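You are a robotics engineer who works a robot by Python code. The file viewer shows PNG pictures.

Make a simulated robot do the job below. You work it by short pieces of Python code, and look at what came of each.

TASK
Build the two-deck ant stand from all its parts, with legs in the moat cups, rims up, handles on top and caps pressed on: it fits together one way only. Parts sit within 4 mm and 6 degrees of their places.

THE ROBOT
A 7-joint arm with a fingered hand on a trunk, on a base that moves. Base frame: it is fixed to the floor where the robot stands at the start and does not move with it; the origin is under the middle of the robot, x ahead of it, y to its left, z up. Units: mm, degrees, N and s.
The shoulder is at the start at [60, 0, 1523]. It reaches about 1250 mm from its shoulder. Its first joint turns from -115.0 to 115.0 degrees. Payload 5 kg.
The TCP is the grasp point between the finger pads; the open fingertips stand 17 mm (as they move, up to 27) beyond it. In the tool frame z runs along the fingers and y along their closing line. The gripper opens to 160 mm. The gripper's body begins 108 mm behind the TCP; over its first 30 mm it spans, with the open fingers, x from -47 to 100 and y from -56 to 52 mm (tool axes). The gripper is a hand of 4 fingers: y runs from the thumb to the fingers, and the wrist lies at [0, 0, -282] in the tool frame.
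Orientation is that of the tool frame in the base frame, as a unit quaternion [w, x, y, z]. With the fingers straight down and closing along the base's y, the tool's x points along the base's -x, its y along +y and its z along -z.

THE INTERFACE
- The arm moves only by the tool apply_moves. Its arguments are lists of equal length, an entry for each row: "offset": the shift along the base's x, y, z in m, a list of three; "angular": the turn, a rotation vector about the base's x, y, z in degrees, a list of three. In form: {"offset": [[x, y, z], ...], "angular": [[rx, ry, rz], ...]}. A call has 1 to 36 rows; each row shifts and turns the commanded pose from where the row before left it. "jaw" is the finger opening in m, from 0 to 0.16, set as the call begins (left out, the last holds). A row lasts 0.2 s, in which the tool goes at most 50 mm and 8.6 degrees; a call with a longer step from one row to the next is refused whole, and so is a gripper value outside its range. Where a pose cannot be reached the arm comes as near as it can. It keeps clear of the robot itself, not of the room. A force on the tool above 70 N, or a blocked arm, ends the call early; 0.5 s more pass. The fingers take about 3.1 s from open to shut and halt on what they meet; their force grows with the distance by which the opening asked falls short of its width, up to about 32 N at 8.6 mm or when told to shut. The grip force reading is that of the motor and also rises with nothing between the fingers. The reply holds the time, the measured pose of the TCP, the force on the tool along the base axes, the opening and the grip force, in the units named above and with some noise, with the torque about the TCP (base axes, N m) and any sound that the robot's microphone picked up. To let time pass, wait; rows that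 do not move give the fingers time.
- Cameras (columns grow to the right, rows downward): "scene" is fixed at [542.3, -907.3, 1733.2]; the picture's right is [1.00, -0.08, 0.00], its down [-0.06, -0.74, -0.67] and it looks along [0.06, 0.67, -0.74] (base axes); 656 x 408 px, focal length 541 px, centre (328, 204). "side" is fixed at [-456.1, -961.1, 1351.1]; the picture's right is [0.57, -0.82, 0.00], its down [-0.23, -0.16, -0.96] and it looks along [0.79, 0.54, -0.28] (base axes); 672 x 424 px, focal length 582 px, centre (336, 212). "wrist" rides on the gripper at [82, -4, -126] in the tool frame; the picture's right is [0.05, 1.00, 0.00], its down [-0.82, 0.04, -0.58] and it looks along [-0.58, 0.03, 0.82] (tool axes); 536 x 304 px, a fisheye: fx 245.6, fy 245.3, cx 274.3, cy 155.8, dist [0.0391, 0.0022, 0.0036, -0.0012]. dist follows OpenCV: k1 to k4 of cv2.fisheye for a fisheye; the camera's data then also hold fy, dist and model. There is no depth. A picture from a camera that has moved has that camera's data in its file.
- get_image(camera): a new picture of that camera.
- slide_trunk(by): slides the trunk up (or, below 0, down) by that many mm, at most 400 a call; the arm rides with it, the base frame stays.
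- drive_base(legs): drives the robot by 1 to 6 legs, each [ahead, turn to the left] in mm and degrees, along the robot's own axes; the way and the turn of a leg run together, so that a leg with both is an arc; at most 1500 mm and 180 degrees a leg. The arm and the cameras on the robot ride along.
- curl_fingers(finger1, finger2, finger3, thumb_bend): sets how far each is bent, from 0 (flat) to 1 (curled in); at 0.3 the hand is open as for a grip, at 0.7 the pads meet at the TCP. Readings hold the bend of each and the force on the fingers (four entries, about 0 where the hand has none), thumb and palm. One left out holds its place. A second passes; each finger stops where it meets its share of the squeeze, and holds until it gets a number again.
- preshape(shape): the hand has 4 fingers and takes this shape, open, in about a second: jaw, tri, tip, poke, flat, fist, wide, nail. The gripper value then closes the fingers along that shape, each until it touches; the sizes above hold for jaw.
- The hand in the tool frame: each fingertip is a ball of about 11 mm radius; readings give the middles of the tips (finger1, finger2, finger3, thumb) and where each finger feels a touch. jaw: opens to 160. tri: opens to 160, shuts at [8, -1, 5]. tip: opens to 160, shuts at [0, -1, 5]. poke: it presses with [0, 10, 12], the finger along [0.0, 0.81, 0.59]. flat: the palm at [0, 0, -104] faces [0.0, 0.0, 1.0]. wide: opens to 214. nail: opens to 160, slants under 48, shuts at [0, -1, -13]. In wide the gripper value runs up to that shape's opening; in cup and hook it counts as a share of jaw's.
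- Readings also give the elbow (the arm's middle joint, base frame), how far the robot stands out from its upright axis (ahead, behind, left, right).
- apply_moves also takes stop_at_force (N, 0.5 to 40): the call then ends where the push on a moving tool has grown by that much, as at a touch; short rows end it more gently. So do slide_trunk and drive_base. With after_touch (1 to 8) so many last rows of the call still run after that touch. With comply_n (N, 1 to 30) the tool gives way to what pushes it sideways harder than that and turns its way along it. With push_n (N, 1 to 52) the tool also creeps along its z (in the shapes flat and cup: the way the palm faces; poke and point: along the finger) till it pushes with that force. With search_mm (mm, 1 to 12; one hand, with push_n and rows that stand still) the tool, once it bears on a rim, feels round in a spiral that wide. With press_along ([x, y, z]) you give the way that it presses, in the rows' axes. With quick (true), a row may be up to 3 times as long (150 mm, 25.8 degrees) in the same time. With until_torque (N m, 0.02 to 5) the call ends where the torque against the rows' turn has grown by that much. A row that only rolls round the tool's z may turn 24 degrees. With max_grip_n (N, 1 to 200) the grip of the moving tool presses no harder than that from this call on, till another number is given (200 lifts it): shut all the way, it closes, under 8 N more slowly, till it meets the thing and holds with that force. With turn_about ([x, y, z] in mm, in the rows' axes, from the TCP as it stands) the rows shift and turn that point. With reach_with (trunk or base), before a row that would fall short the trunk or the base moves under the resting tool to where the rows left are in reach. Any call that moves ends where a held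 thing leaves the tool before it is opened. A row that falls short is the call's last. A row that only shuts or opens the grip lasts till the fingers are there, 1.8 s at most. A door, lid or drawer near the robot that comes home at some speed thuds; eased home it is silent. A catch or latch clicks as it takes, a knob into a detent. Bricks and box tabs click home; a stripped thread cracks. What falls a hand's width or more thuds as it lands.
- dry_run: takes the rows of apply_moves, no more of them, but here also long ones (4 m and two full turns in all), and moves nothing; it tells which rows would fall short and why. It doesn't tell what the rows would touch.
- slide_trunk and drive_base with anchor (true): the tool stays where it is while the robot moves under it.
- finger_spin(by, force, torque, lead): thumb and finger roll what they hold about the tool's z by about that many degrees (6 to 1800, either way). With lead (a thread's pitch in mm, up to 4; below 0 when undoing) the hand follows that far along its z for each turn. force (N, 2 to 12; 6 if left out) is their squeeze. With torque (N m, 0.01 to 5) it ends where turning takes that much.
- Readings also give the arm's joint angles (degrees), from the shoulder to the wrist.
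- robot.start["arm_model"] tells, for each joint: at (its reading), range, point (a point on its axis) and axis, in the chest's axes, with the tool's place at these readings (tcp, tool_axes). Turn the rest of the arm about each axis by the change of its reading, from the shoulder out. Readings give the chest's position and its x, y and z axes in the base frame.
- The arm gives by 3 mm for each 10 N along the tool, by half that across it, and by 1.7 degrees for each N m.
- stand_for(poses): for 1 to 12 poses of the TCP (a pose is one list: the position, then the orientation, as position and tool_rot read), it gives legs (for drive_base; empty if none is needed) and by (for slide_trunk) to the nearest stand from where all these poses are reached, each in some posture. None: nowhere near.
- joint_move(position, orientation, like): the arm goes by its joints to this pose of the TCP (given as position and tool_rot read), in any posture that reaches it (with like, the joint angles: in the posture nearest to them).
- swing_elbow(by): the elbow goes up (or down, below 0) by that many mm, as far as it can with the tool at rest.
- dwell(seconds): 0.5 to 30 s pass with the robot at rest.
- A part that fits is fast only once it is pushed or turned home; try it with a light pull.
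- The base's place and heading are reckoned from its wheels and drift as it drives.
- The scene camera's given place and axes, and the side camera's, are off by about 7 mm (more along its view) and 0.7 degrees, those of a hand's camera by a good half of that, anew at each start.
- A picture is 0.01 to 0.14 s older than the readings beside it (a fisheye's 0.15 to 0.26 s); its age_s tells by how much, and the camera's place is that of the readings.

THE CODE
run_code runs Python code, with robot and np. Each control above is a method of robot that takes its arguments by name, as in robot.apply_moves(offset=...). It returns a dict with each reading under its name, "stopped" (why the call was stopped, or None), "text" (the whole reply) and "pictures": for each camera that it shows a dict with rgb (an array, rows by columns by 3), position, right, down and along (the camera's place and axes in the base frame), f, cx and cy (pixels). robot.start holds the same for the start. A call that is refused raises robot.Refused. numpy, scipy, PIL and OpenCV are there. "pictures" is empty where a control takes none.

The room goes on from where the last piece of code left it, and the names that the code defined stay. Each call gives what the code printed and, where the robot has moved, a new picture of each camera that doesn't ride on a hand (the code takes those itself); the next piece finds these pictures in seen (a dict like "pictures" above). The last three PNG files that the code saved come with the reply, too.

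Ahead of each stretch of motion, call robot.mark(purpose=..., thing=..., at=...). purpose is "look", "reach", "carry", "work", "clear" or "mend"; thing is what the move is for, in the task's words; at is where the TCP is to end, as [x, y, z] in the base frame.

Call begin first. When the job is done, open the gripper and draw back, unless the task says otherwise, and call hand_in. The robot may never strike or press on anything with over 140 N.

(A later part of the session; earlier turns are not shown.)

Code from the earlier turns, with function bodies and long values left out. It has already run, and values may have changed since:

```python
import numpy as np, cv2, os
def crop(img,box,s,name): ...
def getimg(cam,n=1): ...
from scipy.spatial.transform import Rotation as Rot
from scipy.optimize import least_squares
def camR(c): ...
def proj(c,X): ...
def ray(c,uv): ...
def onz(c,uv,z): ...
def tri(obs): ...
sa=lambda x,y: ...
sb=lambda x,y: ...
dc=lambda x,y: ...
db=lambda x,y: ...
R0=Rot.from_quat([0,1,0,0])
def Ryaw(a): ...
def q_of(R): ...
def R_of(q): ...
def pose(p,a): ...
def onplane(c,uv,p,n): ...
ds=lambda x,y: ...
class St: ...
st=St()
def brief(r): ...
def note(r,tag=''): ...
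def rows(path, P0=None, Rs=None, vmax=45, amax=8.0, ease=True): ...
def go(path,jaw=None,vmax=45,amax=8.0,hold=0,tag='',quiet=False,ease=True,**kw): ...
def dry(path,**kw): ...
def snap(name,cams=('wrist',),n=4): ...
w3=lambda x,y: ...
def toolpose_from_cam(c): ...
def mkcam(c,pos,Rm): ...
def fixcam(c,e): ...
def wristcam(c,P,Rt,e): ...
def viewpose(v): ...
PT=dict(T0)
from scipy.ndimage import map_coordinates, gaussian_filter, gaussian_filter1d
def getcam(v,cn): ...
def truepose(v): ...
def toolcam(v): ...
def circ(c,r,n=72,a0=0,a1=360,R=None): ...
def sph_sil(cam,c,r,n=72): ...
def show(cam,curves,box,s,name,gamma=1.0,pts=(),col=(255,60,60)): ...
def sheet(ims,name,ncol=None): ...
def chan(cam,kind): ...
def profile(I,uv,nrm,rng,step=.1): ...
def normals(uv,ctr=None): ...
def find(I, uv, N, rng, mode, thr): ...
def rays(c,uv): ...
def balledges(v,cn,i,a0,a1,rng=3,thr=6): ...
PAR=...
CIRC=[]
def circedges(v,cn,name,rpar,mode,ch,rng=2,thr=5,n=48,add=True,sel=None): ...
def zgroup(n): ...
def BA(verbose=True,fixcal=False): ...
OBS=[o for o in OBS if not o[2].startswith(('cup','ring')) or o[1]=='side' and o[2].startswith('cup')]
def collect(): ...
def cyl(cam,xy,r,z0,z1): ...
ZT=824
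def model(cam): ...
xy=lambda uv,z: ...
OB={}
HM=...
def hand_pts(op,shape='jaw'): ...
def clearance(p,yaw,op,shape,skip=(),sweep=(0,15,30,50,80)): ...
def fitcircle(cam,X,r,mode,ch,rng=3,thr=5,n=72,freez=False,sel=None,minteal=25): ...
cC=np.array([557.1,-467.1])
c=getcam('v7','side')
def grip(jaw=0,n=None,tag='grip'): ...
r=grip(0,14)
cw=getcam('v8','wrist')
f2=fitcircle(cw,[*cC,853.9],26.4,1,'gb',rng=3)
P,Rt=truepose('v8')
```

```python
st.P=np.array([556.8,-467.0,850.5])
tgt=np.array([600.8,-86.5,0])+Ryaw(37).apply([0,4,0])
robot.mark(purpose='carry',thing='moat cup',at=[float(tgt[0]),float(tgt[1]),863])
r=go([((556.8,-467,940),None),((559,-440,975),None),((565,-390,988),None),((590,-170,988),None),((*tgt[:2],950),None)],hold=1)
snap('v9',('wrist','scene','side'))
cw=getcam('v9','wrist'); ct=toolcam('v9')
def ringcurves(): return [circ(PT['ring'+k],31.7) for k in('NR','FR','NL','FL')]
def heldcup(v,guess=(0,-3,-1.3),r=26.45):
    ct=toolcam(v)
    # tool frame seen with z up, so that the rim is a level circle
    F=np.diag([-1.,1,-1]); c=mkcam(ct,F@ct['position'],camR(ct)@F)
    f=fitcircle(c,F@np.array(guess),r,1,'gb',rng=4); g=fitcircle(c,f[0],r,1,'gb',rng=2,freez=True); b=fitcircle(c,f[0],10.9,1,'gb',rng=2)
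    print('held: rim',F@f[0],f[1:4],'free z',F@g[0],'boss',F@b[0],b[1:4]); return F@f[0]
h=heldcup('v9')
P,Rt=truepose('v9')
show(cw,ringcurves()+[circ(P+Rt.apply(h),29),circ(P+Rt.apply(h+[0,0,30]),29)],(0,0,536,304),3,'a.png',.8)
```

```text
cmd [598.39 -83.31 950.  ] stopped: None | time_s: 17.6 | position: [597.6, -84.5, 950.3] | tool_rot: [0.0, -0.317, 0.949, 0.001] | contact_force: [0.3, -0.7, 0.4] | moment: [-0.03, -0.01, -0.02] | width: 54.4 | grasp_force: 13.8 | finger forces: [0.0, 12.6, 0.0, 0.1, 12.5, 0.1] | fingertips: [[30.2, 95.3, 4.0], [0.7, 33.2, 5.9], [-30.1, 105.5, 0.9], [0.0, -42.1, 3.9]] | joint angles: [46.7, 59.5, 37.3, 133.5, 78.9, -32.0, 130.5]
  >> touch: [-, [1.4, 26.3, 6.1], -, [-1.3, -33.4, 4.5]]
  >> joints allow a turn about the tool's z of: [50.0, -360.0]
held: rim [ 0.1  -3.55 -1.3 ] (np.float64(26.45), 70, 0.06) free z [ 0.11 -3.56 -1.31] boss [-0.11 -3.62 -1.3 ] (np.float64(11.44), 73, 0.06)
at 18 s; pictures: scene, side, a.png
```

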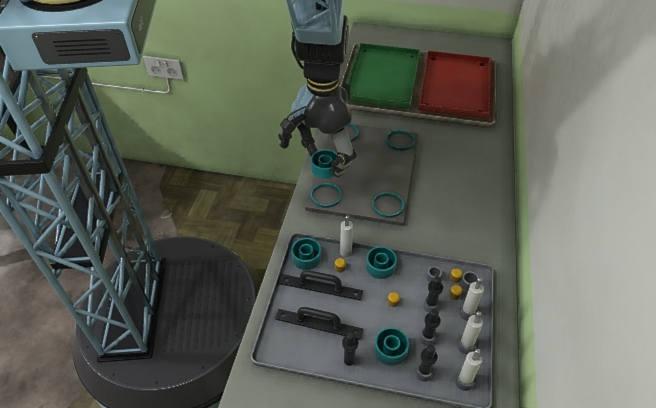

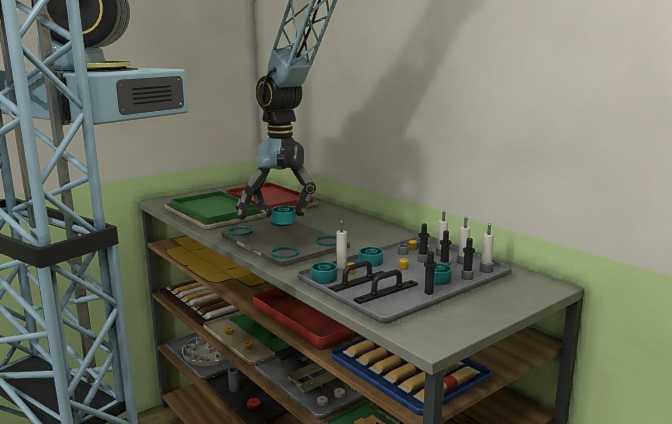

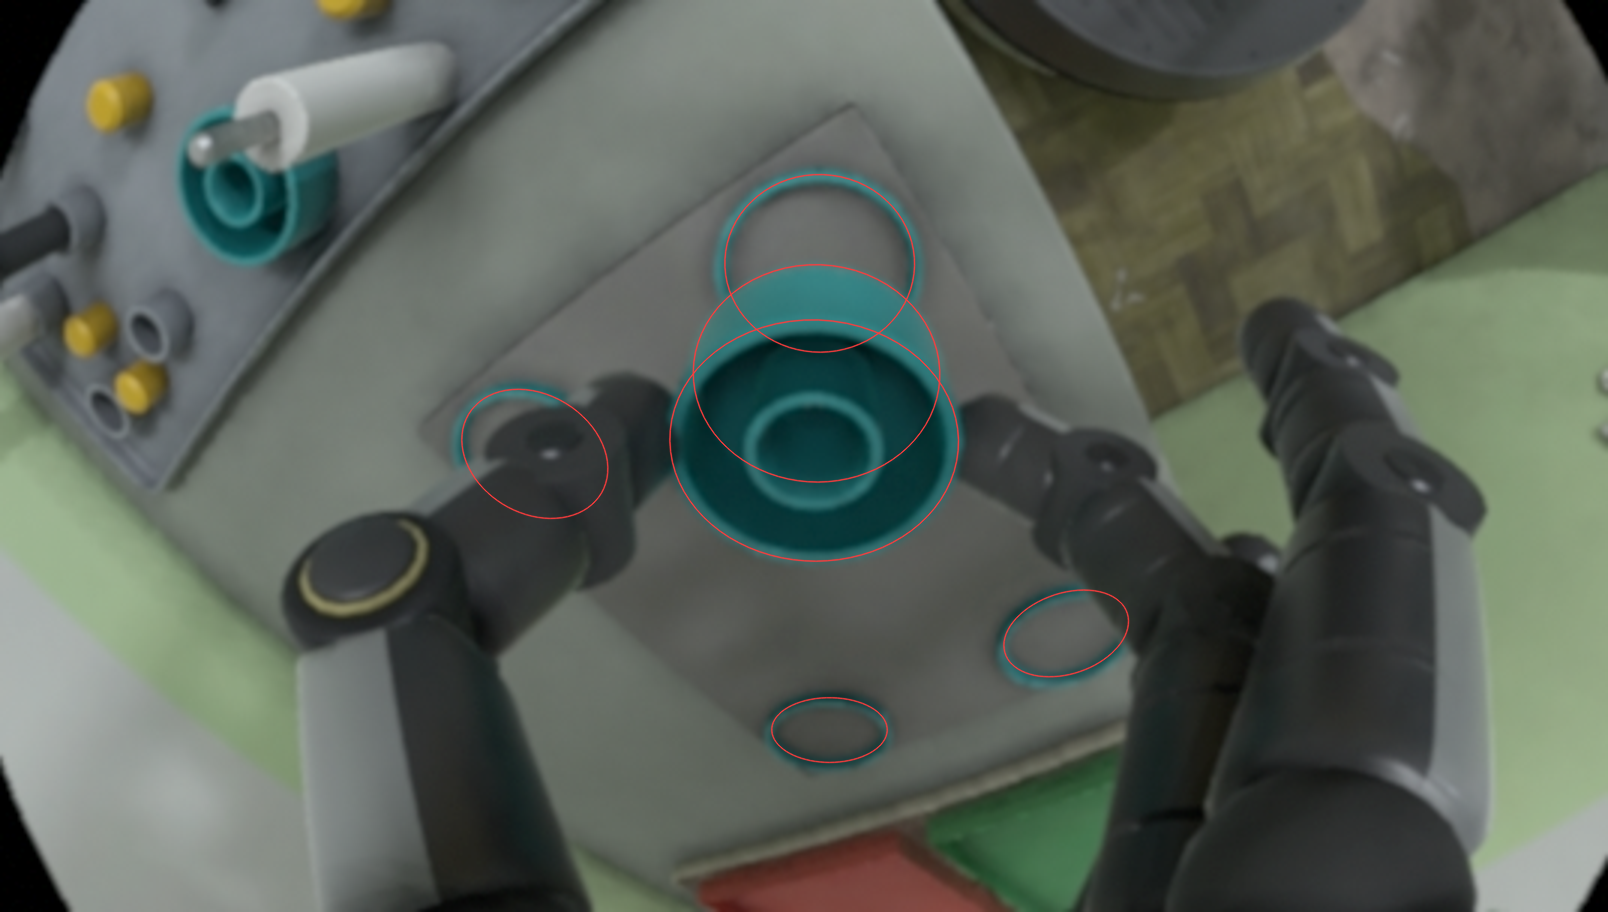

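```python
PT['hc9']=P+Rt.apply(h); PT['cupE']=np.array([557.1,-466.6,853.9]); PAR['rring']=32.3
OBS+=[('v9','wrist','postF',w3(203,148),.8),('v9','wrist','holdL',w3(147,331),.8),('v9','wrist','holdP',w3(106,411),.8),('v0','scene','holdP',sa(1154,361),.5),
      ('v9','wrist','boardNR',w3(852,104),.8),('v6','wrist','h2a',w3(1168,346),.8),('v6','wrist','h2b',w3(794,528),.8),('v6','wrist','h1b',w3(940,640),.8),('v6','wrist','legF',w3(641,615),.8)]
OBS=[o for o in OBS if not(o[2].startswith('cap') and o[1]=='wrist')]
CUPV=[('v0','scene','ABCD'),('v1','wrist','CD'),('v2','wrist','ABCD'),('v3','wrist','BC'),('v5','wrist','ABE'),('v5','scene','E'),('v6','wrist','BDE'),('v6','scene','E'),('v7','wrist','BE'),('v9','wrist','B')]
RINGV=[('v0','scene',['NR','FR','NL','FL']),('v0','side',['NR','FR','NL','FL']),('v1','wrist',['NR','FL']),('v2','wrist',['NR','FR','NL','FL']),('v3','wrist',['NR','FR']),('v9','wrist',['NR','FR','NL','FL'])]
OTHER=[('v9','wrist','hc9'),('v9','scene','hc9'),('v9','side','hc9')]
def ringedges(v,cn,name,add=True):
    c=getcam(v,cn); X=PT[name]; n=48
    uv=proj(c,circ(X,PAR['rring'],n+1)); N=normals(uv,proj(c,X)[0]); I=chan(c,'teal')
    q,ok,g=find(I,uv,N,2.5,'ridge',2.0)
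    a=map_coordinates(I,[(q+N*4)[:,1]-.5,(q+N*4)[:,0]-.5],order=1,mode='nearest'); b=map_coordinates(I,[(q-N*4)[:,1]-.5,(q-N*4)[:,0]-.5],order=1,mode='nearest'); m=map_coordinates(I,[q[:,1]-.5,q[:,0]-.5],order=1,mode='nearest')
    ok&=(m>12)&(np.maximum(a,b)<.5*m)
    if add and ok.sum()>=14: CIRC.append((v,cn,name,'rring',q[ok]))
    return q[ok]
def collect():
    CIRC.clear()
    for v,cn,L in CUPV:
        for k in L: circedges(v,cn,'cup'+k,'rcup',1,'gb',1.8,thr=3)
    for v,cn,k in OTHER: circedges(v,cn,k,'rcup',1,'gb',1.8,thr=3)
    for v,cn,L in RINGV:
        for k in L: ringedges(v,cn,'ring'+k)
for v in('v7',): balledges(v,'wrist',1,70,230); balledges(v,'wrist',3,-30,70)
for it in range(2):
    collect(); D,sd=BA(it==1)
for k in PT:
    if k.startswith(('ring','cup','hc','post','leg')): print(k,PT[k],sd[3].get(k))
print([(d[0][:3],d[1].tolist()) for d in D if (len(d[0])==4 and (d[1][1]>.2 or d[0][0]=='v9')) or (len(d[0])==3 and np.linalg.norm(d[1])>0.9)])
R4=np.array([PT['ring'+k][:2] for k in('NR','FR','FL','NL')]); print([np.linalg.norm(R4[i]-R4[(i+1)%4]) for i in range(4)])
```

```text
{'scene': (array([ 3.51,  0.03, -4.58, -0.11,  0.28,  0.37]), array([2.58, 1.45, 2.51, 0.11, 0.15, 0.11])), 'side': (array([ 6.07, -7.14, -1.08, -0.11,  0.58,  0.1 ]), array([3.  , 2.23, 2.08, 0.08, 0.11, 0.12])), 'wrist': (array([ 0.29, -0.61,  1.84,  0.48,  0.14, -0.06]), array([0.42, 0.47, 0.67, 0.09, 0.09, 0.11]))}
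{'rf': 9.53, 'rt': 12.38, 'rcup': 26.4, 'rboss': 10.25, 'rring': 31.77, 'zcup': 853.3, 'zring': 839.38, 'zpost': 937.85, 'zleg': 917.62, 'zcap': 845.07, 'zdeck': 848.94, 'zcup2': 866.0}
{'v1': array([-1.44,  0.33, -0.22,  0.09, -0.03, -0.  ]), 'v2': array([ 0.39, -0.26, -0.58, -0.05,  0.01, -0.07]), 'v3': array([ 0.23, -0.08,  0.54,  0.03, -0.04,  0.  ]), 'v5': array([0.32, 0.77, 0.52, 0.03, 0.01, 0.02]), 'v6': array([-0.08, -0.4 , -0.38, -0.06,  0.04, -0.03]), 'v7': array([ 0.24, -0.3 ,  0.8 ,  0.07, -0.05, -0.02]), 'v9': array([-0.3 ,  0.12, -0.5 , -0.02,  0.03,  0.1 ])}
postF [ 631.21 -235.82  937.74] [0.69 0.85 0.92]
post1 [ 846.39 -398.36  938.03] [1.34 1.29 1.2 ]
post2 [ 826.94 -463.81  937.71] [1.25 0.94 1.09]
post3 [ 807.3  -529.66  937.93] [1.19 0.85 1.06]
leg1 [ 780.31 -376.38  917.77] [1.26 1.38 1.22]
leg2 [ 759.47 -443.69  917.94] [1.2  1.15 1.23]
leg3 [ 740.04 -509.43  917.25] [1.26 1.02 1.14]
legF [ 612.48 -475.49  917.51] [0.96 0.8  1.08]
cupA [ 549.15 -244.26  853.17] [0.55 0.84 0.88]
cupB [ 697.79 -278.29  853.28] [0.63 0.76 0.85]
cupC [ 525.03 -452.78  853.4 ] [0.51 0.59 0.89]
cupD [ 690.19 -460.88  853.34] [0.69 0.63 0.88]
ringNL [663.58 124.9  839.41] [1.12 1.44 1.06]
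ringFL [797.52  85.46 839.34] [1.26 1.4  1.06]
ringNR [601.45 -85.27 839.41] [0.73 0.89 0.98]
ringFR [ 735.61 -124.98  839.36] [0.88 0.97 1.  ]
cupC2 [ 557.69 -466.51  853.9 ] None
hc9 [599.91 -86.27 951.08] [0.77 0.89 1.1 ]
cupE [ 557.47 -465.83  853.3 ] [0.49 0.57 0.89]
[(('v1', 'wrist', 'post2'), [0.65, 1.43]), (('v2', 'wrist', 'h2a'), [-1.32, 0.41]), (('v3', 'wrist', 'leg3'), [-0.4, 1.44]), (('v1', 'wrist', 'cupC'), [-0.37, 0.22]), (('v1', 'wrist', 'cupD'), [-0.4, 0.26]), (('v6', 'wrist', 'cupD'), [-0.04, 0.22]), (('v9', 'wrist', 'cupB'), [0.05, 0.3]), (('v9', 'wrist', 'hc9'), [0.29, 0.13]), (('v9', 'scene', 'hc9'), [-0.06, 0.13]), (('v9', 'side', 'hc9'), [-0.41, 0.16]), (('v0', 'side', 'ringFL'), [-0.05, 0.21]), (('v3', 'wrist', 'ringFR'), [0.14, 0.3]), (('v9', 'wrist', 'ringNR'), [0.83, 0.14]), (('v9', 'wrist', 'ringFR'), [0.72, 0.24]), (('v9', 'wrist', 'ringNL'), [0.25, 0.23]), (('v9', 'wrist', 'ringFL'), [0.19, 0.18]), (('v7', 'wrist', 1), [1.03, 0.62]), (('v7', 'wrist', 3), [-1.95, 0.0])]
[np.float64(139.912055940306), np.float64(219.35789665562308), np.float64(139.62779111283308), np.float64(219.15759130351233)]
at 18 s; pictures: none, as the robot has not moved
```

```python
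h=heldcup('v9')
tgt=PT['ringNR'][:2]-Ryaw(37).apply(h)[:2]; print(tgt)
r=go([((*tgt,882),None)],vmax=35,hold=1)
def fitring(cam,X,r=32.6,rng=3,fixr=True):
    X=np.array(X,float); I=chan(cam,'teal')
    for it in range(3):
        uv=proj(cam,circ(X,r,121)); N=normals(uv,proj(cam,X)[0])
        q,ok,g=find(I,uv,N,rng if it==0 else 2,'ridge',1.5)
        S=lambda p:map_coordinates(I,[p[:,1]-.5,p[:,0]-.5],order=1,mode='nearest')
        m=S(q); ok&=(m>12)&(np.maximum(S(q+N*4.5),S(q-N*4.5))<.6*m); q=q[ok]; d=rays(cam,q)
        t=(X[2]-cam['position'][2])/d[:,2]; H=cam['position'][:2]+d[:,:2]*t[:,None]
        s=least_squares(lambda x:np.r_[np.hypot(*(H-x[:2]).T)-x[2],(x[2]-r)*(3 if fixr else .01)],[X[0],X[1],r],loss='cauchy',f_scale=.3)
        X[:2]=s.x[:2]
    return X,round(s.x[2],2),len(q),round(float(np.median(np.abs(s.fun))),2),q
def cupcheck(v,ring,h0):
    cw=getcam(v,'wrist'); P,Rt=truepose(v); h=heldcup(v,h0); f=fitring(cw,PT[ring]); g=fitring(cw,PT[ring],fixr=False)
    cb=P+Rt.apply(h+[0,0,30]); print('ring',f[:4],'free r',g[:4],'cup bottom',cb,'offset',f[0][:2]-cb[:2])
    show(cw,[circ(P+Rt.apply(h),29),circ(cb,29)],(180,50,370,210),7,'a.png',.8,f[4]); return f[0][:2]-cb[:2],h
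snap('v10',('wrist','scene','side'))
d,h=cupcheck('v10','ringNR',h)
```

```text
held: rim [ 0.02 -3.19 -1.3 ] (np.float64(26.41), 70, 0.06) free z [-0.09 -3.19 -1.13] boss [-0.19 -3.26 -1.3 ] (np.float64(11.42), 73, 0.06)
[599.55 -82.71]
cmd [599.55 -82.71 882.  ] stopped: None | time_s: 18.8 | position: [598.9, -82.5, 882.7] | tool_rot: [0.0, -0.317, 0.949, 0.002] | contact_force: [-0.3, -0.6, -0.4] | moment: [0.04, 0.0, -0.01] | width: 54.4 | grasp_force: 13.9 | finger forces: [0.0, 12.7, 0.0, 0.0, 12.6, 0.1] | fingertips: [[30.2, 95.3, 4.0], [0.7, 33.2, 5.9], [-30.1, 105.5, 0.9], [0.0, -42.1, 3.9]] | joint angles: [45.5, 68.5, 34.3, 129.3, 68.9, -34.1, 136.5]
  >> touch: [-, [1.2, 26.5, 5.7], -, [-1.2, -32.8, 4.0]]
  >> joints allow a turn about the tool's z of: [60.0, -360.0]
held: rim [ 0.02 -3.16 -1.3 ] (np.float64(26.42), 70, 0.06) free z [-0.06 -3.16 -1.17] boss [-0.18 -3.25 -1.3 ] (np.float64(11.41), 73, 0.07)
ring (array([604.39, -83.9 , 839.41]), np.float64(33.37), 43, 0.05) free r (array([604.44, -83.84, 839.41]), np.float64(33.42), 43, 0.05) cup bottom [601.61 -85.17 853.22] offset [2.78 1.27]
at 19 s; pictures: scene, side, a.png
```

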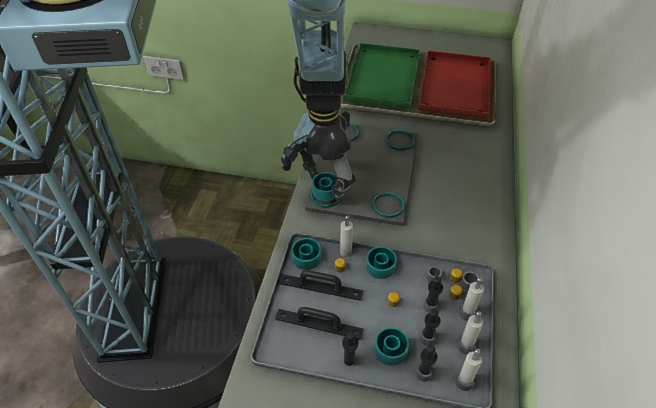

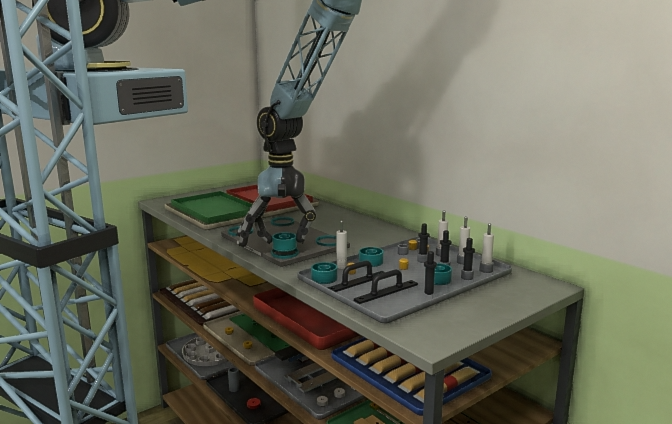

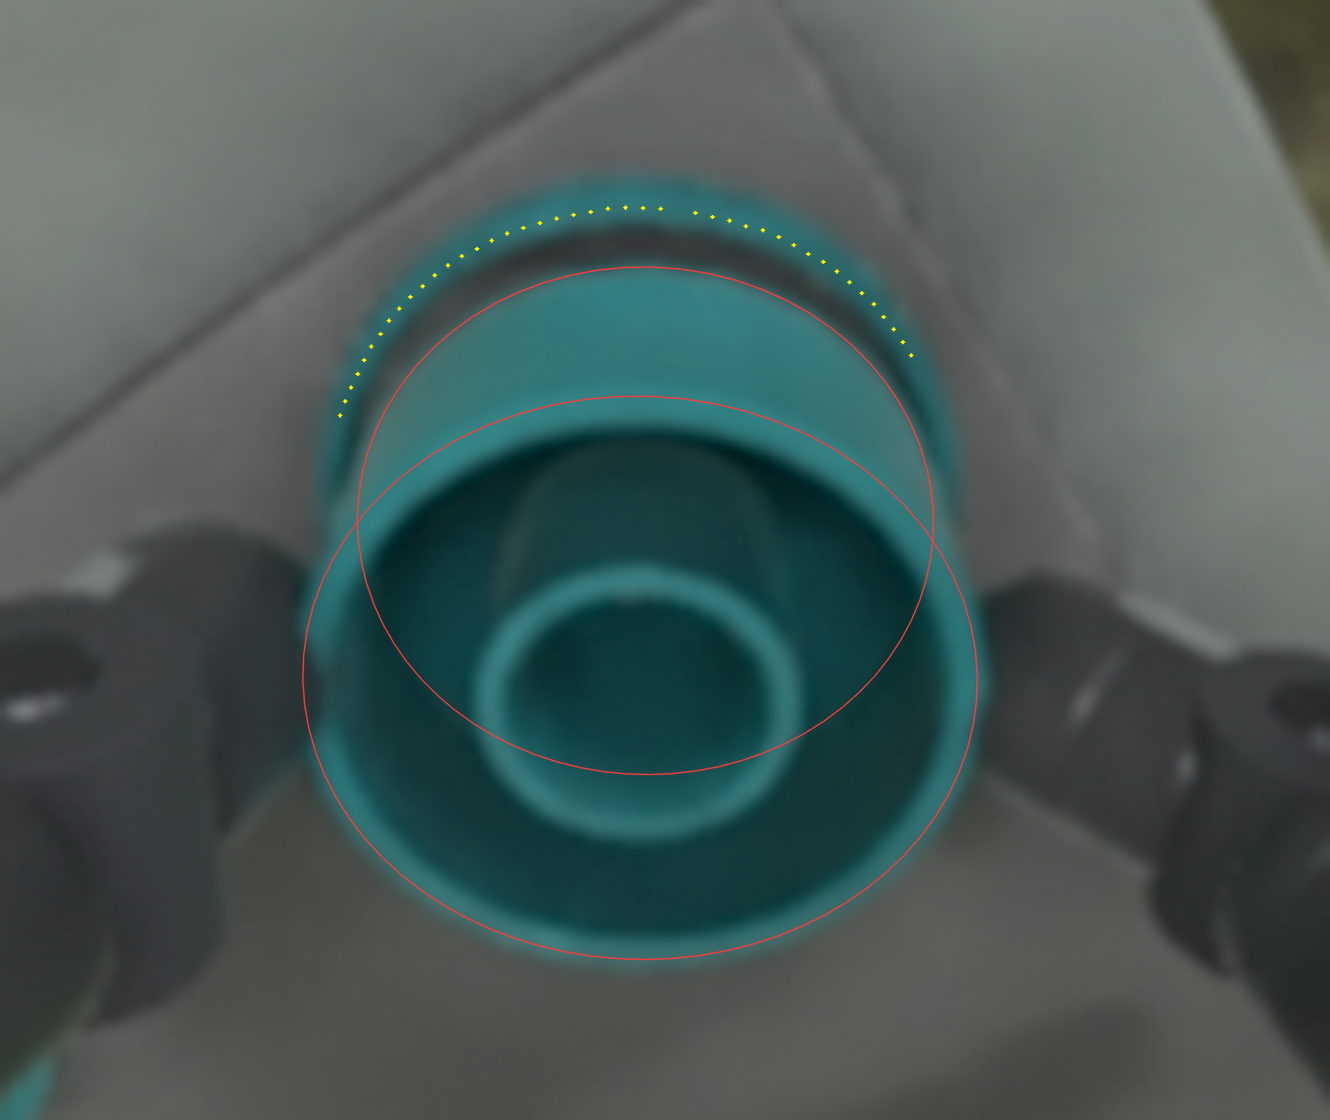

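```python
P,Rt=truepose('v10'); X=P+Rt.apply(h); print('from hand',X)
obs=[]
for cn in('scene','side'):
    c=getcam('v10',cn); f=fitcircle(c,X,26.3,1,'gb',rng=2); print(cn,f[:4]); obs.append((c,proj(c,f[0])[0]))
print('tri',tri(obs))
obs=[]
for cn in('scene','side'):
    c=getcam('v0',cn); f=fitring(c,PT['ringNR'],32,fixr=False,rng=2); print(cn,f[:4]); obs.append((c,proj(c,f[0])[0]))
print('tri ring',tri(obs))
for v in('v9','v10'):
  for z in(837,839.4,842):
    f=fitring(getcam(v,'wrist'),[*PT['ringNR'][:2],z],fixr=False); print(v,f[:4])
c=getcam('v10','scene'); a=show(c,[circ(X,29),circ(X-[0,0,30],29),circ(PT['ringNR'],32.5)],(296,160,356,215),12,None,.8)
c=getcam('v10','side'); b=show(c,[circ(X,29),circ(X-[0,0,30],29),circ(PT['ringNR'],32.5)],(255,220,315,275),12,None,.8)
sheet([a,b],'a.png')
```

```text
from hand [601.64 -85.26 883.22]
scene (array([600.89, -86.91, 883.22]), np.float64(26.31), 51, 0.24)
side (array([598.6 , -87.55, 883.22]), np.float64(25.51), 48, 0.52)
tri (array([600.94, -85.7 , 882.12]), [np.float64(0.1106893652523533), np.float64(0.11068936525231862)])
scene (array([601.32, -85.19, 839.41]), np.float64(32.48), 121, 0.18)
side (array([601.37, -85.13, 839.41]), np.float64(32.49), 115, 0.37)
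tri ring (array([601.31, -85.19, 839.43]), [np.float64(0.012313292676689055), np.float64(0.01231329267668401)])
v9 (array([602.41, -84.56, 837.  ]), np.float64(33.12), 69, 0.07)
v9 (array([601.73, -85.1 , 839.4 ]), np.float64(32.79), 69, 0.09)
v9 (array([601.  , -85.68, 842.  ]), np.float64(32.44), 69, 0.07)
v10 (array([605.32, -83.19, 837.  ]), np.float64(33.68), 43, 0.04)
v10 (array([604.46, -83.83, 839.4 ]), np.float64(33.44), 43, 0.04)
v10 (array([603.43, -84.61, 842.  ]), np.float64(33.06), 44, 0.07)
at 19 s; pictures: a.png
```

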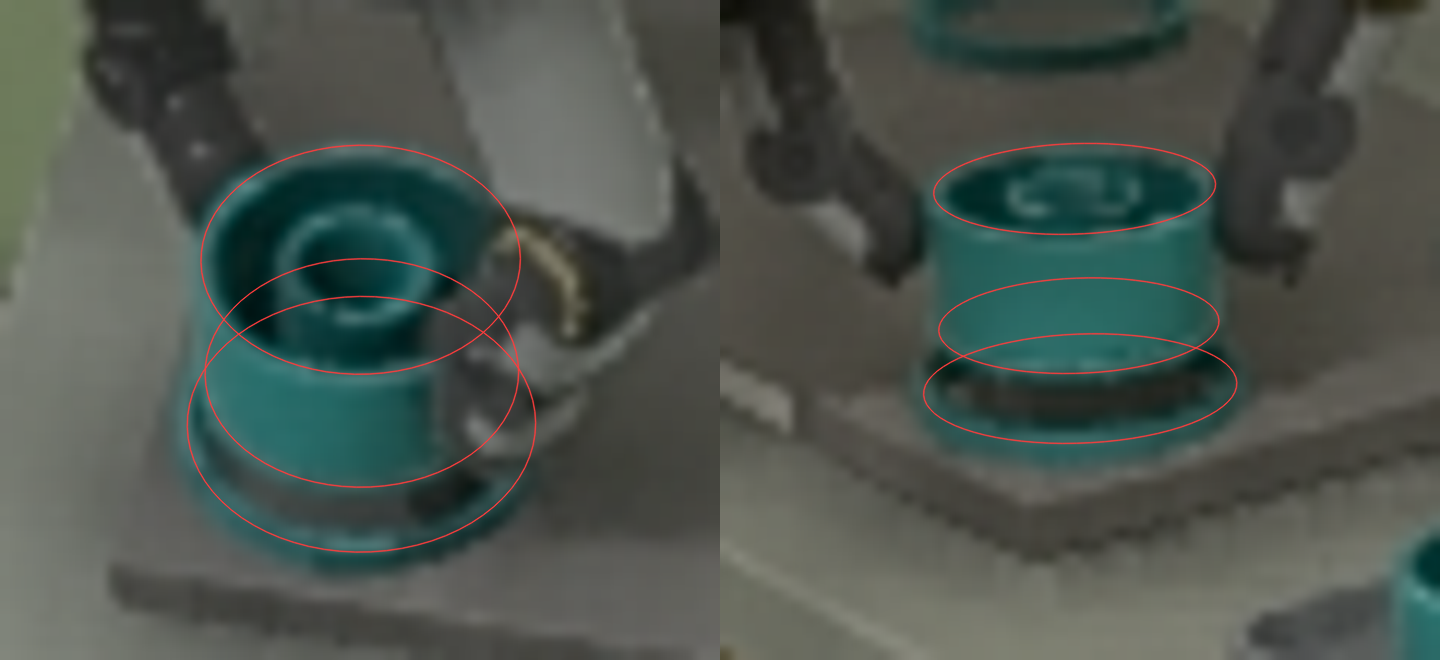

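```python
r=go([(st.P+[0.7,0.4,-6],None),(st.P+[0.7,0.4,-23],None)],vmax=3.5,ease=False,stop_at_force=3)
snap('v11',('wrist','scene','side'))
P,Rt=truepose('v11'); h=heldcup('v11',h); X=P+Rt.apply(h); print(X)
def fixedtri(v,X,r=26.3):
    obs=[]
    for cn in('scene','side'):
        c=getcam(v,cn); f=fitcircle(c,X,r,1,'gb',rng=2); obs.append((c,proj(c,f[0])[0]))
    return tri(obs)[0]
print(fixedtri('v11',X))
def two(v,curves,X,name='a.png',w=32,s=11):
    ims=[]
    for cn in('scene','side'):
        c=getcam(v,cn); m=proj(c,X)[0]; ims.append(show(c,curves,(m[0]-w,m[1]-w,m[0]+w,m[1]+w),s,None,.8))
    sheet(ims,name)
two('v11',[],X)
show(getcam('v11','wrist'),[],(180,50,370,210),6,'b.png',.8)
```

```text
cmd [600.  -81.9 865.7] stopped: stopped in row 7: the force on the tool changed by as much as was asked; the commanded pose now lies on the row's line, as far along as the tool got | time_s: 20.7 | position: [600.0, -81.9, 865.7] | tool_rot: [0.0, -0.317, 0.949, 0.001] | contact_force: [0.0, 0.4, 1.0] | moment: [-0.03, -0.01, 0.0] | width: 54.3 | grasp_force: 14.1 | finger forces: [0.1, 12.9, 0.1, 0.1, 13.0, 0.0] | fingertips: [[30.2, 95.3, 4.0], [0.7, 33.2, 5.9], [-30.1, 105.5, 0.9], [0.0, -42.1, 3.9]] | joint angles: [45.2, 70.6, 33.7, 128.0, 67.1, -34.6, 137.4]
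  >> touch: [-, [1.0, 26.3, 6.0], -, [-2.1, -33.2, 3.1]]
  >> joints allow a turn about the tool's z of: [60.0, -360.0]
  >> stopped in row 7: the force on the tool changed by as much as was asked; the commanded pose now lies on the row's line, as far along as the tool got
held: rim [-0.08 -2.94 -1.3 ] (np.float64(26.44), 71, 0.06) free z [-0.09 -2.94 -1.28] boss [-0.26 -3.07 -1.3 ] (np.float64(11.42), 73, 0.09)
[602.22 -84.67 866.23]
[601.66 -85.02 865.3 ]
at 21 s; pictures: scene, side, a.png, b.png
```

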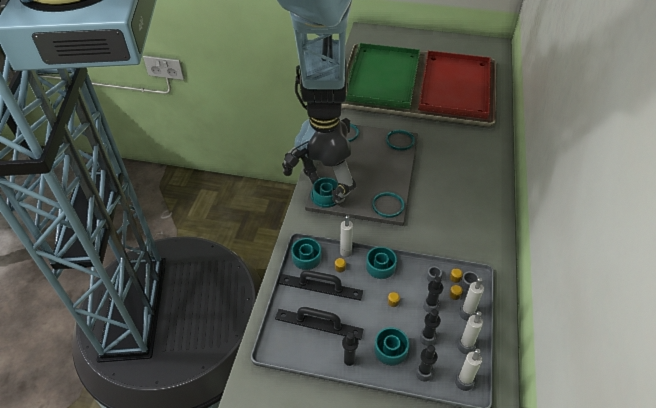

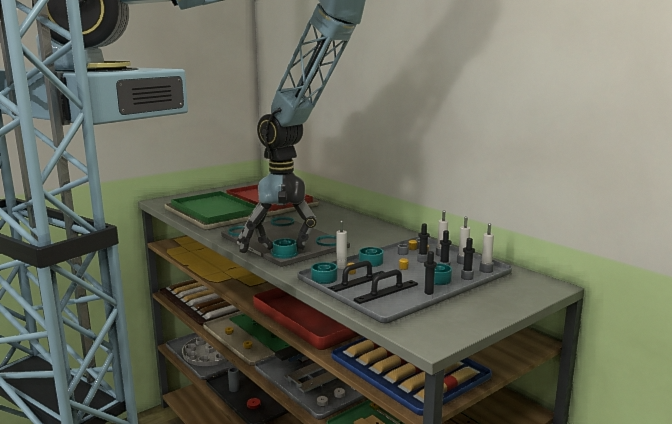

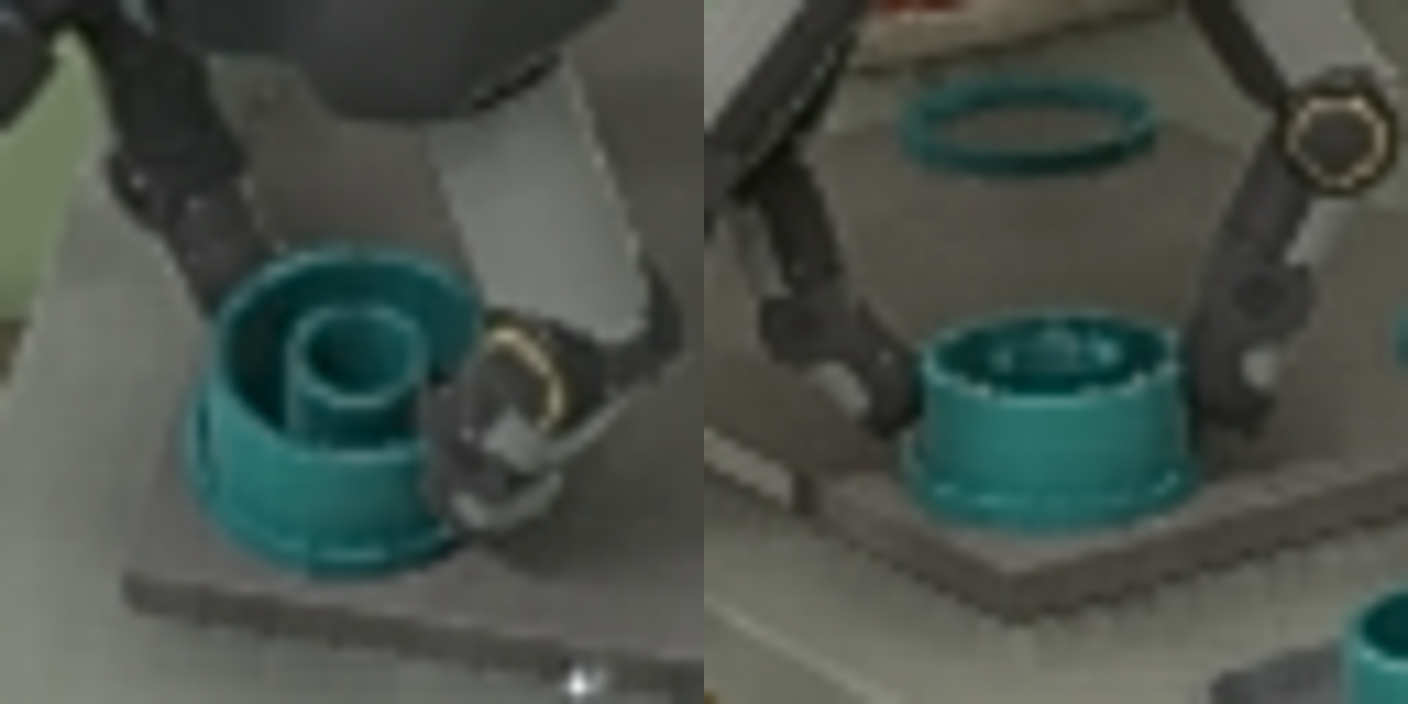

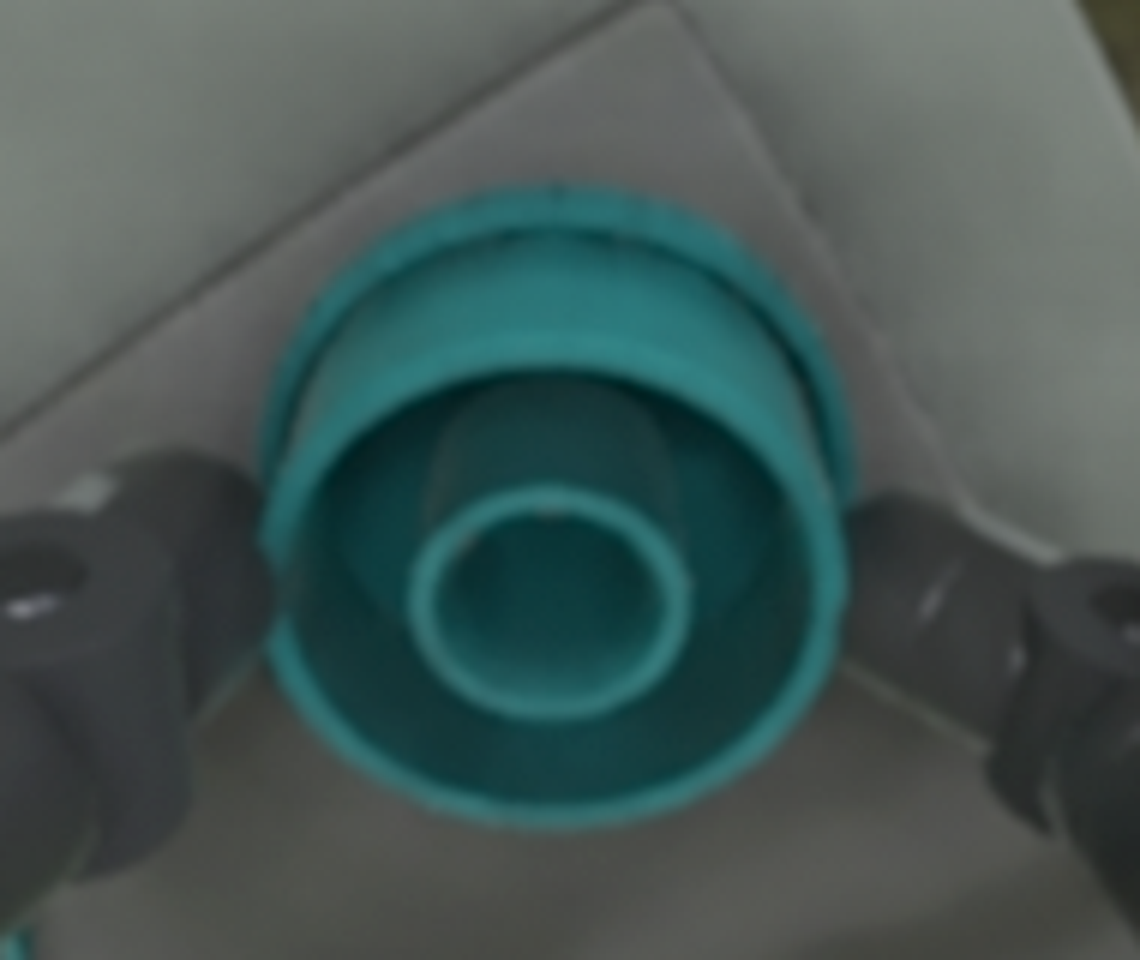

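```python
ZT=823.4; ZB=835.3
cs=getcam('v0','scene'); xy=lambda uv,z: onz(cs,uv,z)[:2]
PT['capD']=onz(cs,sa(1081,421),844)
PT['h1a']=onz(cs,sa(232,373),828.5)
def buildOB(gone=()):
    OB.clear()
    for k in PT:
        p=PT[k][:2]
        if k.startswith('post'): OB[k]=[(p,11,ZT,913.5),(p,3,ZT,940)]
        if k.startswith('leg'): OB[k]=[(p,13,ZT,894),(p,6,ZT,920)]
        if k in('cupA','cupB','cupD'): OB[k]=[(p,29.3,ZT,853.5)]
        if k.startswith('cap'): OB[k]=[(p,10,ZT,845)]
        if k.startswith('hold'): OB[k]=[(p,13.5 if k=='holdL' else 15.5,ZT,844)]
    for i in '123': OB['hL'+i]=[(PT['leg'+i][:2],13.5,ZT,844)]; OB['hP'+i]=[(PT['post'+i][:2],15.5,ZT,844)]
    for nm in('h1','h2'):
        A,B=PT[nm+'a'][:2],PT[nm+'b'][:2]
        OB[nm]=[(A+(B-A)*t,11,ZT,829) for t in np.linspace(-.05,1.05,20)]+[(A+(B-A)*t,6,ZT,870) for t in np.linspace(.25,.75,14)]
    tc=[xy(sa(*p),834.3) for p in [(262,142),(1270,295),(1255,1030),(52,785)]]
    OB['tray']=[(tc[i]+(tc[(i+1)%4]-tc[i])*t,2,ZT,834.3) for i in range(4) for t in np.linspace(0,1,120)]
    for g in gone: OB.pop(g,None)
GONE=[]; buildOB()
def hand_pts(op,shape='jaw'):
    pts=[]
    def seg(x,s,K):
        for a,b in zip(K[:-1],K[1:]):
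            for t in np.linspace(0,1,7):
                v=np.array(a)*(1-t)+np.array(b)*t; pts.append((x,s*v[0],v[1],v[2]))
    def chain(x,s,kind):
        ks=sorted(HM[kind]); A=np.array([HM[kind][k] for k in ks],float)
        J=[[np.interp(op,ks,A[:,j,i]) for i in(0,1)] for j in range(3)]
        rr=(12.5,12,10) if kind=='f' else (17,14,12.4)
        seg(x,s,[(38,-109,13)]+[(*J[j],rr[j]) for j in range(3)])
        pts.append((x,s*(J[2][0]+(5 if kind=='t' else 2)),16.5,2.5))
    chain(0,-1,'t'); chain(0,1,'f')
    for x in(30,-30):
        if shape=='jaw': chain(x,1,'f')
        else:
            seg(x,1,[(39,-109,13),(82,-66,12),(109,-34,12),(125,-14,11)]); seg(x,1,[(39,-109,13),(79,-63,12),(101,-26,12),(110,-3,11)]); seg(x,1,[(39,-109,13),(73,-58,12),(90,-19,12),(95,4,11)])
    return np.array(pts)
def clearance(p,yaw,op,shape,skip=()):
    H=hand_pts(op,shape); W=np.array(p)+Ryaw(yaw).apply(H[:,:3]); best=(1e9,None)
    for k,L in OB.items():
        if k in skip: continue
        c=np.array([l[0] for l in L]); r=np.array([l[1] for l in L]); z1=np.array([l[3] for l in L])
        dr=np.maximum(np.linalg.norm(W[:,None,:2]-c[None],axis=2)-r,0); dz=np.maximum(W[:,2:3]-z1,0)
        d=(np.hypot(dr,dz)-H[:,3:4]).min()
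        if d<best[0]: best=(round(float(d),1),k)
    return best
def scan(p,op,shape,skip,lo=-130,hi=130,step=8,thr=0):
    print(shape,skip,[(y,)+c for y in range(lo,hi,step) for c in [clearance(p,y,op,shape,skip)] if c[0]>thr])
for k in ['cupA','cupB','cupD']:
    for sh in('tip','jaw'): scan([*PT[k][:2],851],72,sh,[k],thr=-1.5,step=6)
```

```text
tip ['cupA'] [(-46, -1.3, 'postF'), (-40, 1.2, 'tray'), (-34, -0.6, 'tray'), (14, -0.7, 'h1'), (20, 2.4, 'h1'), (26, 3.9, 'tray'), (32, 1.4, 'tray'), (56, -0.3, 'tray'), (62, 0.8, 'tray'), (68, 0.9, 'tray'), (74, 1.0, 'tray'), (80, -1.0, 'postF'), (116, 1.9, 'tray'), (122, 1.7, 'tray'), (128, 3.0, 'tray')]
jaw ['cupA'] [(-124, -0.6, 'postF'), (-40, 1.2, 'tray'), (-34, -0.6, 'tray'), (14, -0.7, 'h1'), (20, 1.3, 'tray'), (26, 1.1, 'tray'), (32, 0.7, 'tray'), (56, -0.3, 'tray'), (68, -1.2, 'tray'), (74, 0.9, 'tray'), (116, 1.9, 'tray'), (122, 3.0, 'h1')]
tip ['cupB'] [(-76, 3.5, 'holdL'), (-70, 5.3, 'tray'), (-64, 1.7, 'tray'), (-58, 2.4, 'tray'), (-52, -0.6, 'tray'), (-34, -0.9, 'tray'), (-28, 0.5, 'tray'), (-22, 0.8, 'tray'), (-16, 0.9, 'tray'), (-10, 0.8, 'tray'), (-4, 0.7, 'tray'), (2, -0.8, 'tray')]
jaw ['cupB'] [(-100, 2.6, 'tray'), (-94, -0.5, 'tray'), (-82, -0.3, 'tray'), (-76, 1.5, 'tray'), (-70, 2.6, 'tray'), (-64, 3.8, 'tray'), (-58, 2.4, 'tray'), (-52, -0.6, 'tray'), (-34, -0.9, 'tray'), (-16, 0.8, 'tray'), (-10, -1.2, 'tray'), (2, -0.8, 'tray'), (104, 5.0, 'postF'), (110, 3.8, 'capA'), (116, 2.8, 'capA'), (122, -0.2, 'tray')]
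tip ['cupD'] [(-16, 1.5, 'capB'), (-10, 7.6, 'capB'), (20, 2.0, 'leg3')]
jaw ['cupD'] [(-28, -0.3, 'hL2'), (-22, 4.8, 'hL2'), (-16, 10.4, 'hL2'), (-10, 16.1, 'hL2'), (-4, 15.1, 'h2'), (2, 10.9, 'h2'), (8, 7.5, 'h2'), (14, 3.6, 'h2'), (20, 2.0, 'leg3')]
at 21 s; pictures: none, as the robot has not moved
```

```python
def yaw_of(R): return np.degrees((R*R0.inv()).as_rotvec()[2])
def pathclear(path,op,shape,skip=(),held=None):
    off,ang,pp,rr=rows(path,vmax=12,amax=4,ease=False); p=st.P.copy(); R=st.R; out=[]
    for o,a in zip(off,ang):
        p=p+np.array(o)*1000; R=Rot.from_rotvec(np.radians(a))*R
        c=clearance(p,yaw_of(R),op,shape,skip)
        if held is not None:
            r_,dz=held
            for k,L in OB.items():
                if k in skip: continue
                for cc,r,z0,z1 in L:
                    d=np.hypot(max(np.hypot(*(p[:2]-cc))-r-r_,0),max(p[2]-dz-z1,0))
                    if d<c[0]: c=(round(float(d),1),'held-'+k)
        out.append((c[0],c[1],p.round(0)))
    return min(out,key=lambda t:t[0])
cA=PT['cupA'][:2]
path=[((600,-82,905),None),((590,-115,950),Ryaw(34)),((555,-220,950),Ryaw(26)),((*cA,895),Ryaw(25))]
print(pathclear(path,72,'tip'))
robot.mark(purpose='clear',thing='moat cup',at=[600,-82,905])
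r=grip(71)
robot.mark(purpose='reach',thing='moat cup',at=[float(cA[0]),float(cA[1]),852])
r=go(path,hold=1)
snap('v12',('wrist','scene','side'))
cw=getcam('v12','wrist'); f2=fitcircle(cw,PT['cupA'],26.5,1,'gb',rng=3); print(f2[:4],PT['cupA'])
print(truepose('v12')[0]); PT['CUPNR']=fixedtri('v12',[601.6,-85,865.3]); print(PT['CUPNR'])
show(cw,model(cw),(0,0,536,304),3,'a.png',.8)
```

```text
(18.1, 'h1', array([ 549., -244.,  895.]))
stopped: None | time_s: 22.4 | position: [600.0, -81.8, 865.5] | tool_rot: [0.0, -0.317, 0.949, 0.001] | contact_force: [-0.1, -0.1, 0.9] | moment: [-0.01, -0.04, -0.02] | width: 71.7 | grasp_force: 0.1 | finger forces: [0.0, 0.0, 0.0, 0.1, 0.0, 0.0] | fingertips: [[30.0, 122.1, -11.8], [-0.1, 45.5, 5.8], [-30.3, 114.7, -6.7], [0.1, -48.2, 4.6]] | joint angles: [45.2, 70.7, 33.7, 128.0, 67.2, -34.5, 137.3]
  >> mean force: [-0.02, -0.32, 0.76]
  >> joints allow a turn about the tool's z of: [60.0, -360.0]
cmd [ 549.15 -244.26  895.  ] stopped: None | time_s: 24.6 | position: [550.5, -244.8, 893.2] | tool_rot: [0.0, -0.215, 0.977, 0.0] | contact_force: [-0.3, -0.2, 0.4] | moment: [-0.01, -0.01, -0.01] | width: 71.7 | grasp_force: 0.1 | finger forces: [0.0, 0.0, 0.1, 0.0, 0.0, 0.0] | fingertips: [[30.1, 123.4, -12.8], [-0.1, 45.5, 5.8], [-30.2, 123.6, -15.0], [0.1, -48.2, 4.6]] | joint angles: [60.2, 62.9, 27.4, 128.1, 72.4, -25.4, 127.5]
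  >> joints allow a turn about the tool's z of: [70.0, -360.0]
(array([ 549.75, -242.75,  853.17]), np.float64(26.58), 73, 0.08) [ 549.15 -244.26  853.17]
[ 550.13 -244.05  893.24]
[602.37 -81.78 861.16]
at 25 s; pictures: scene, side, a.png
```

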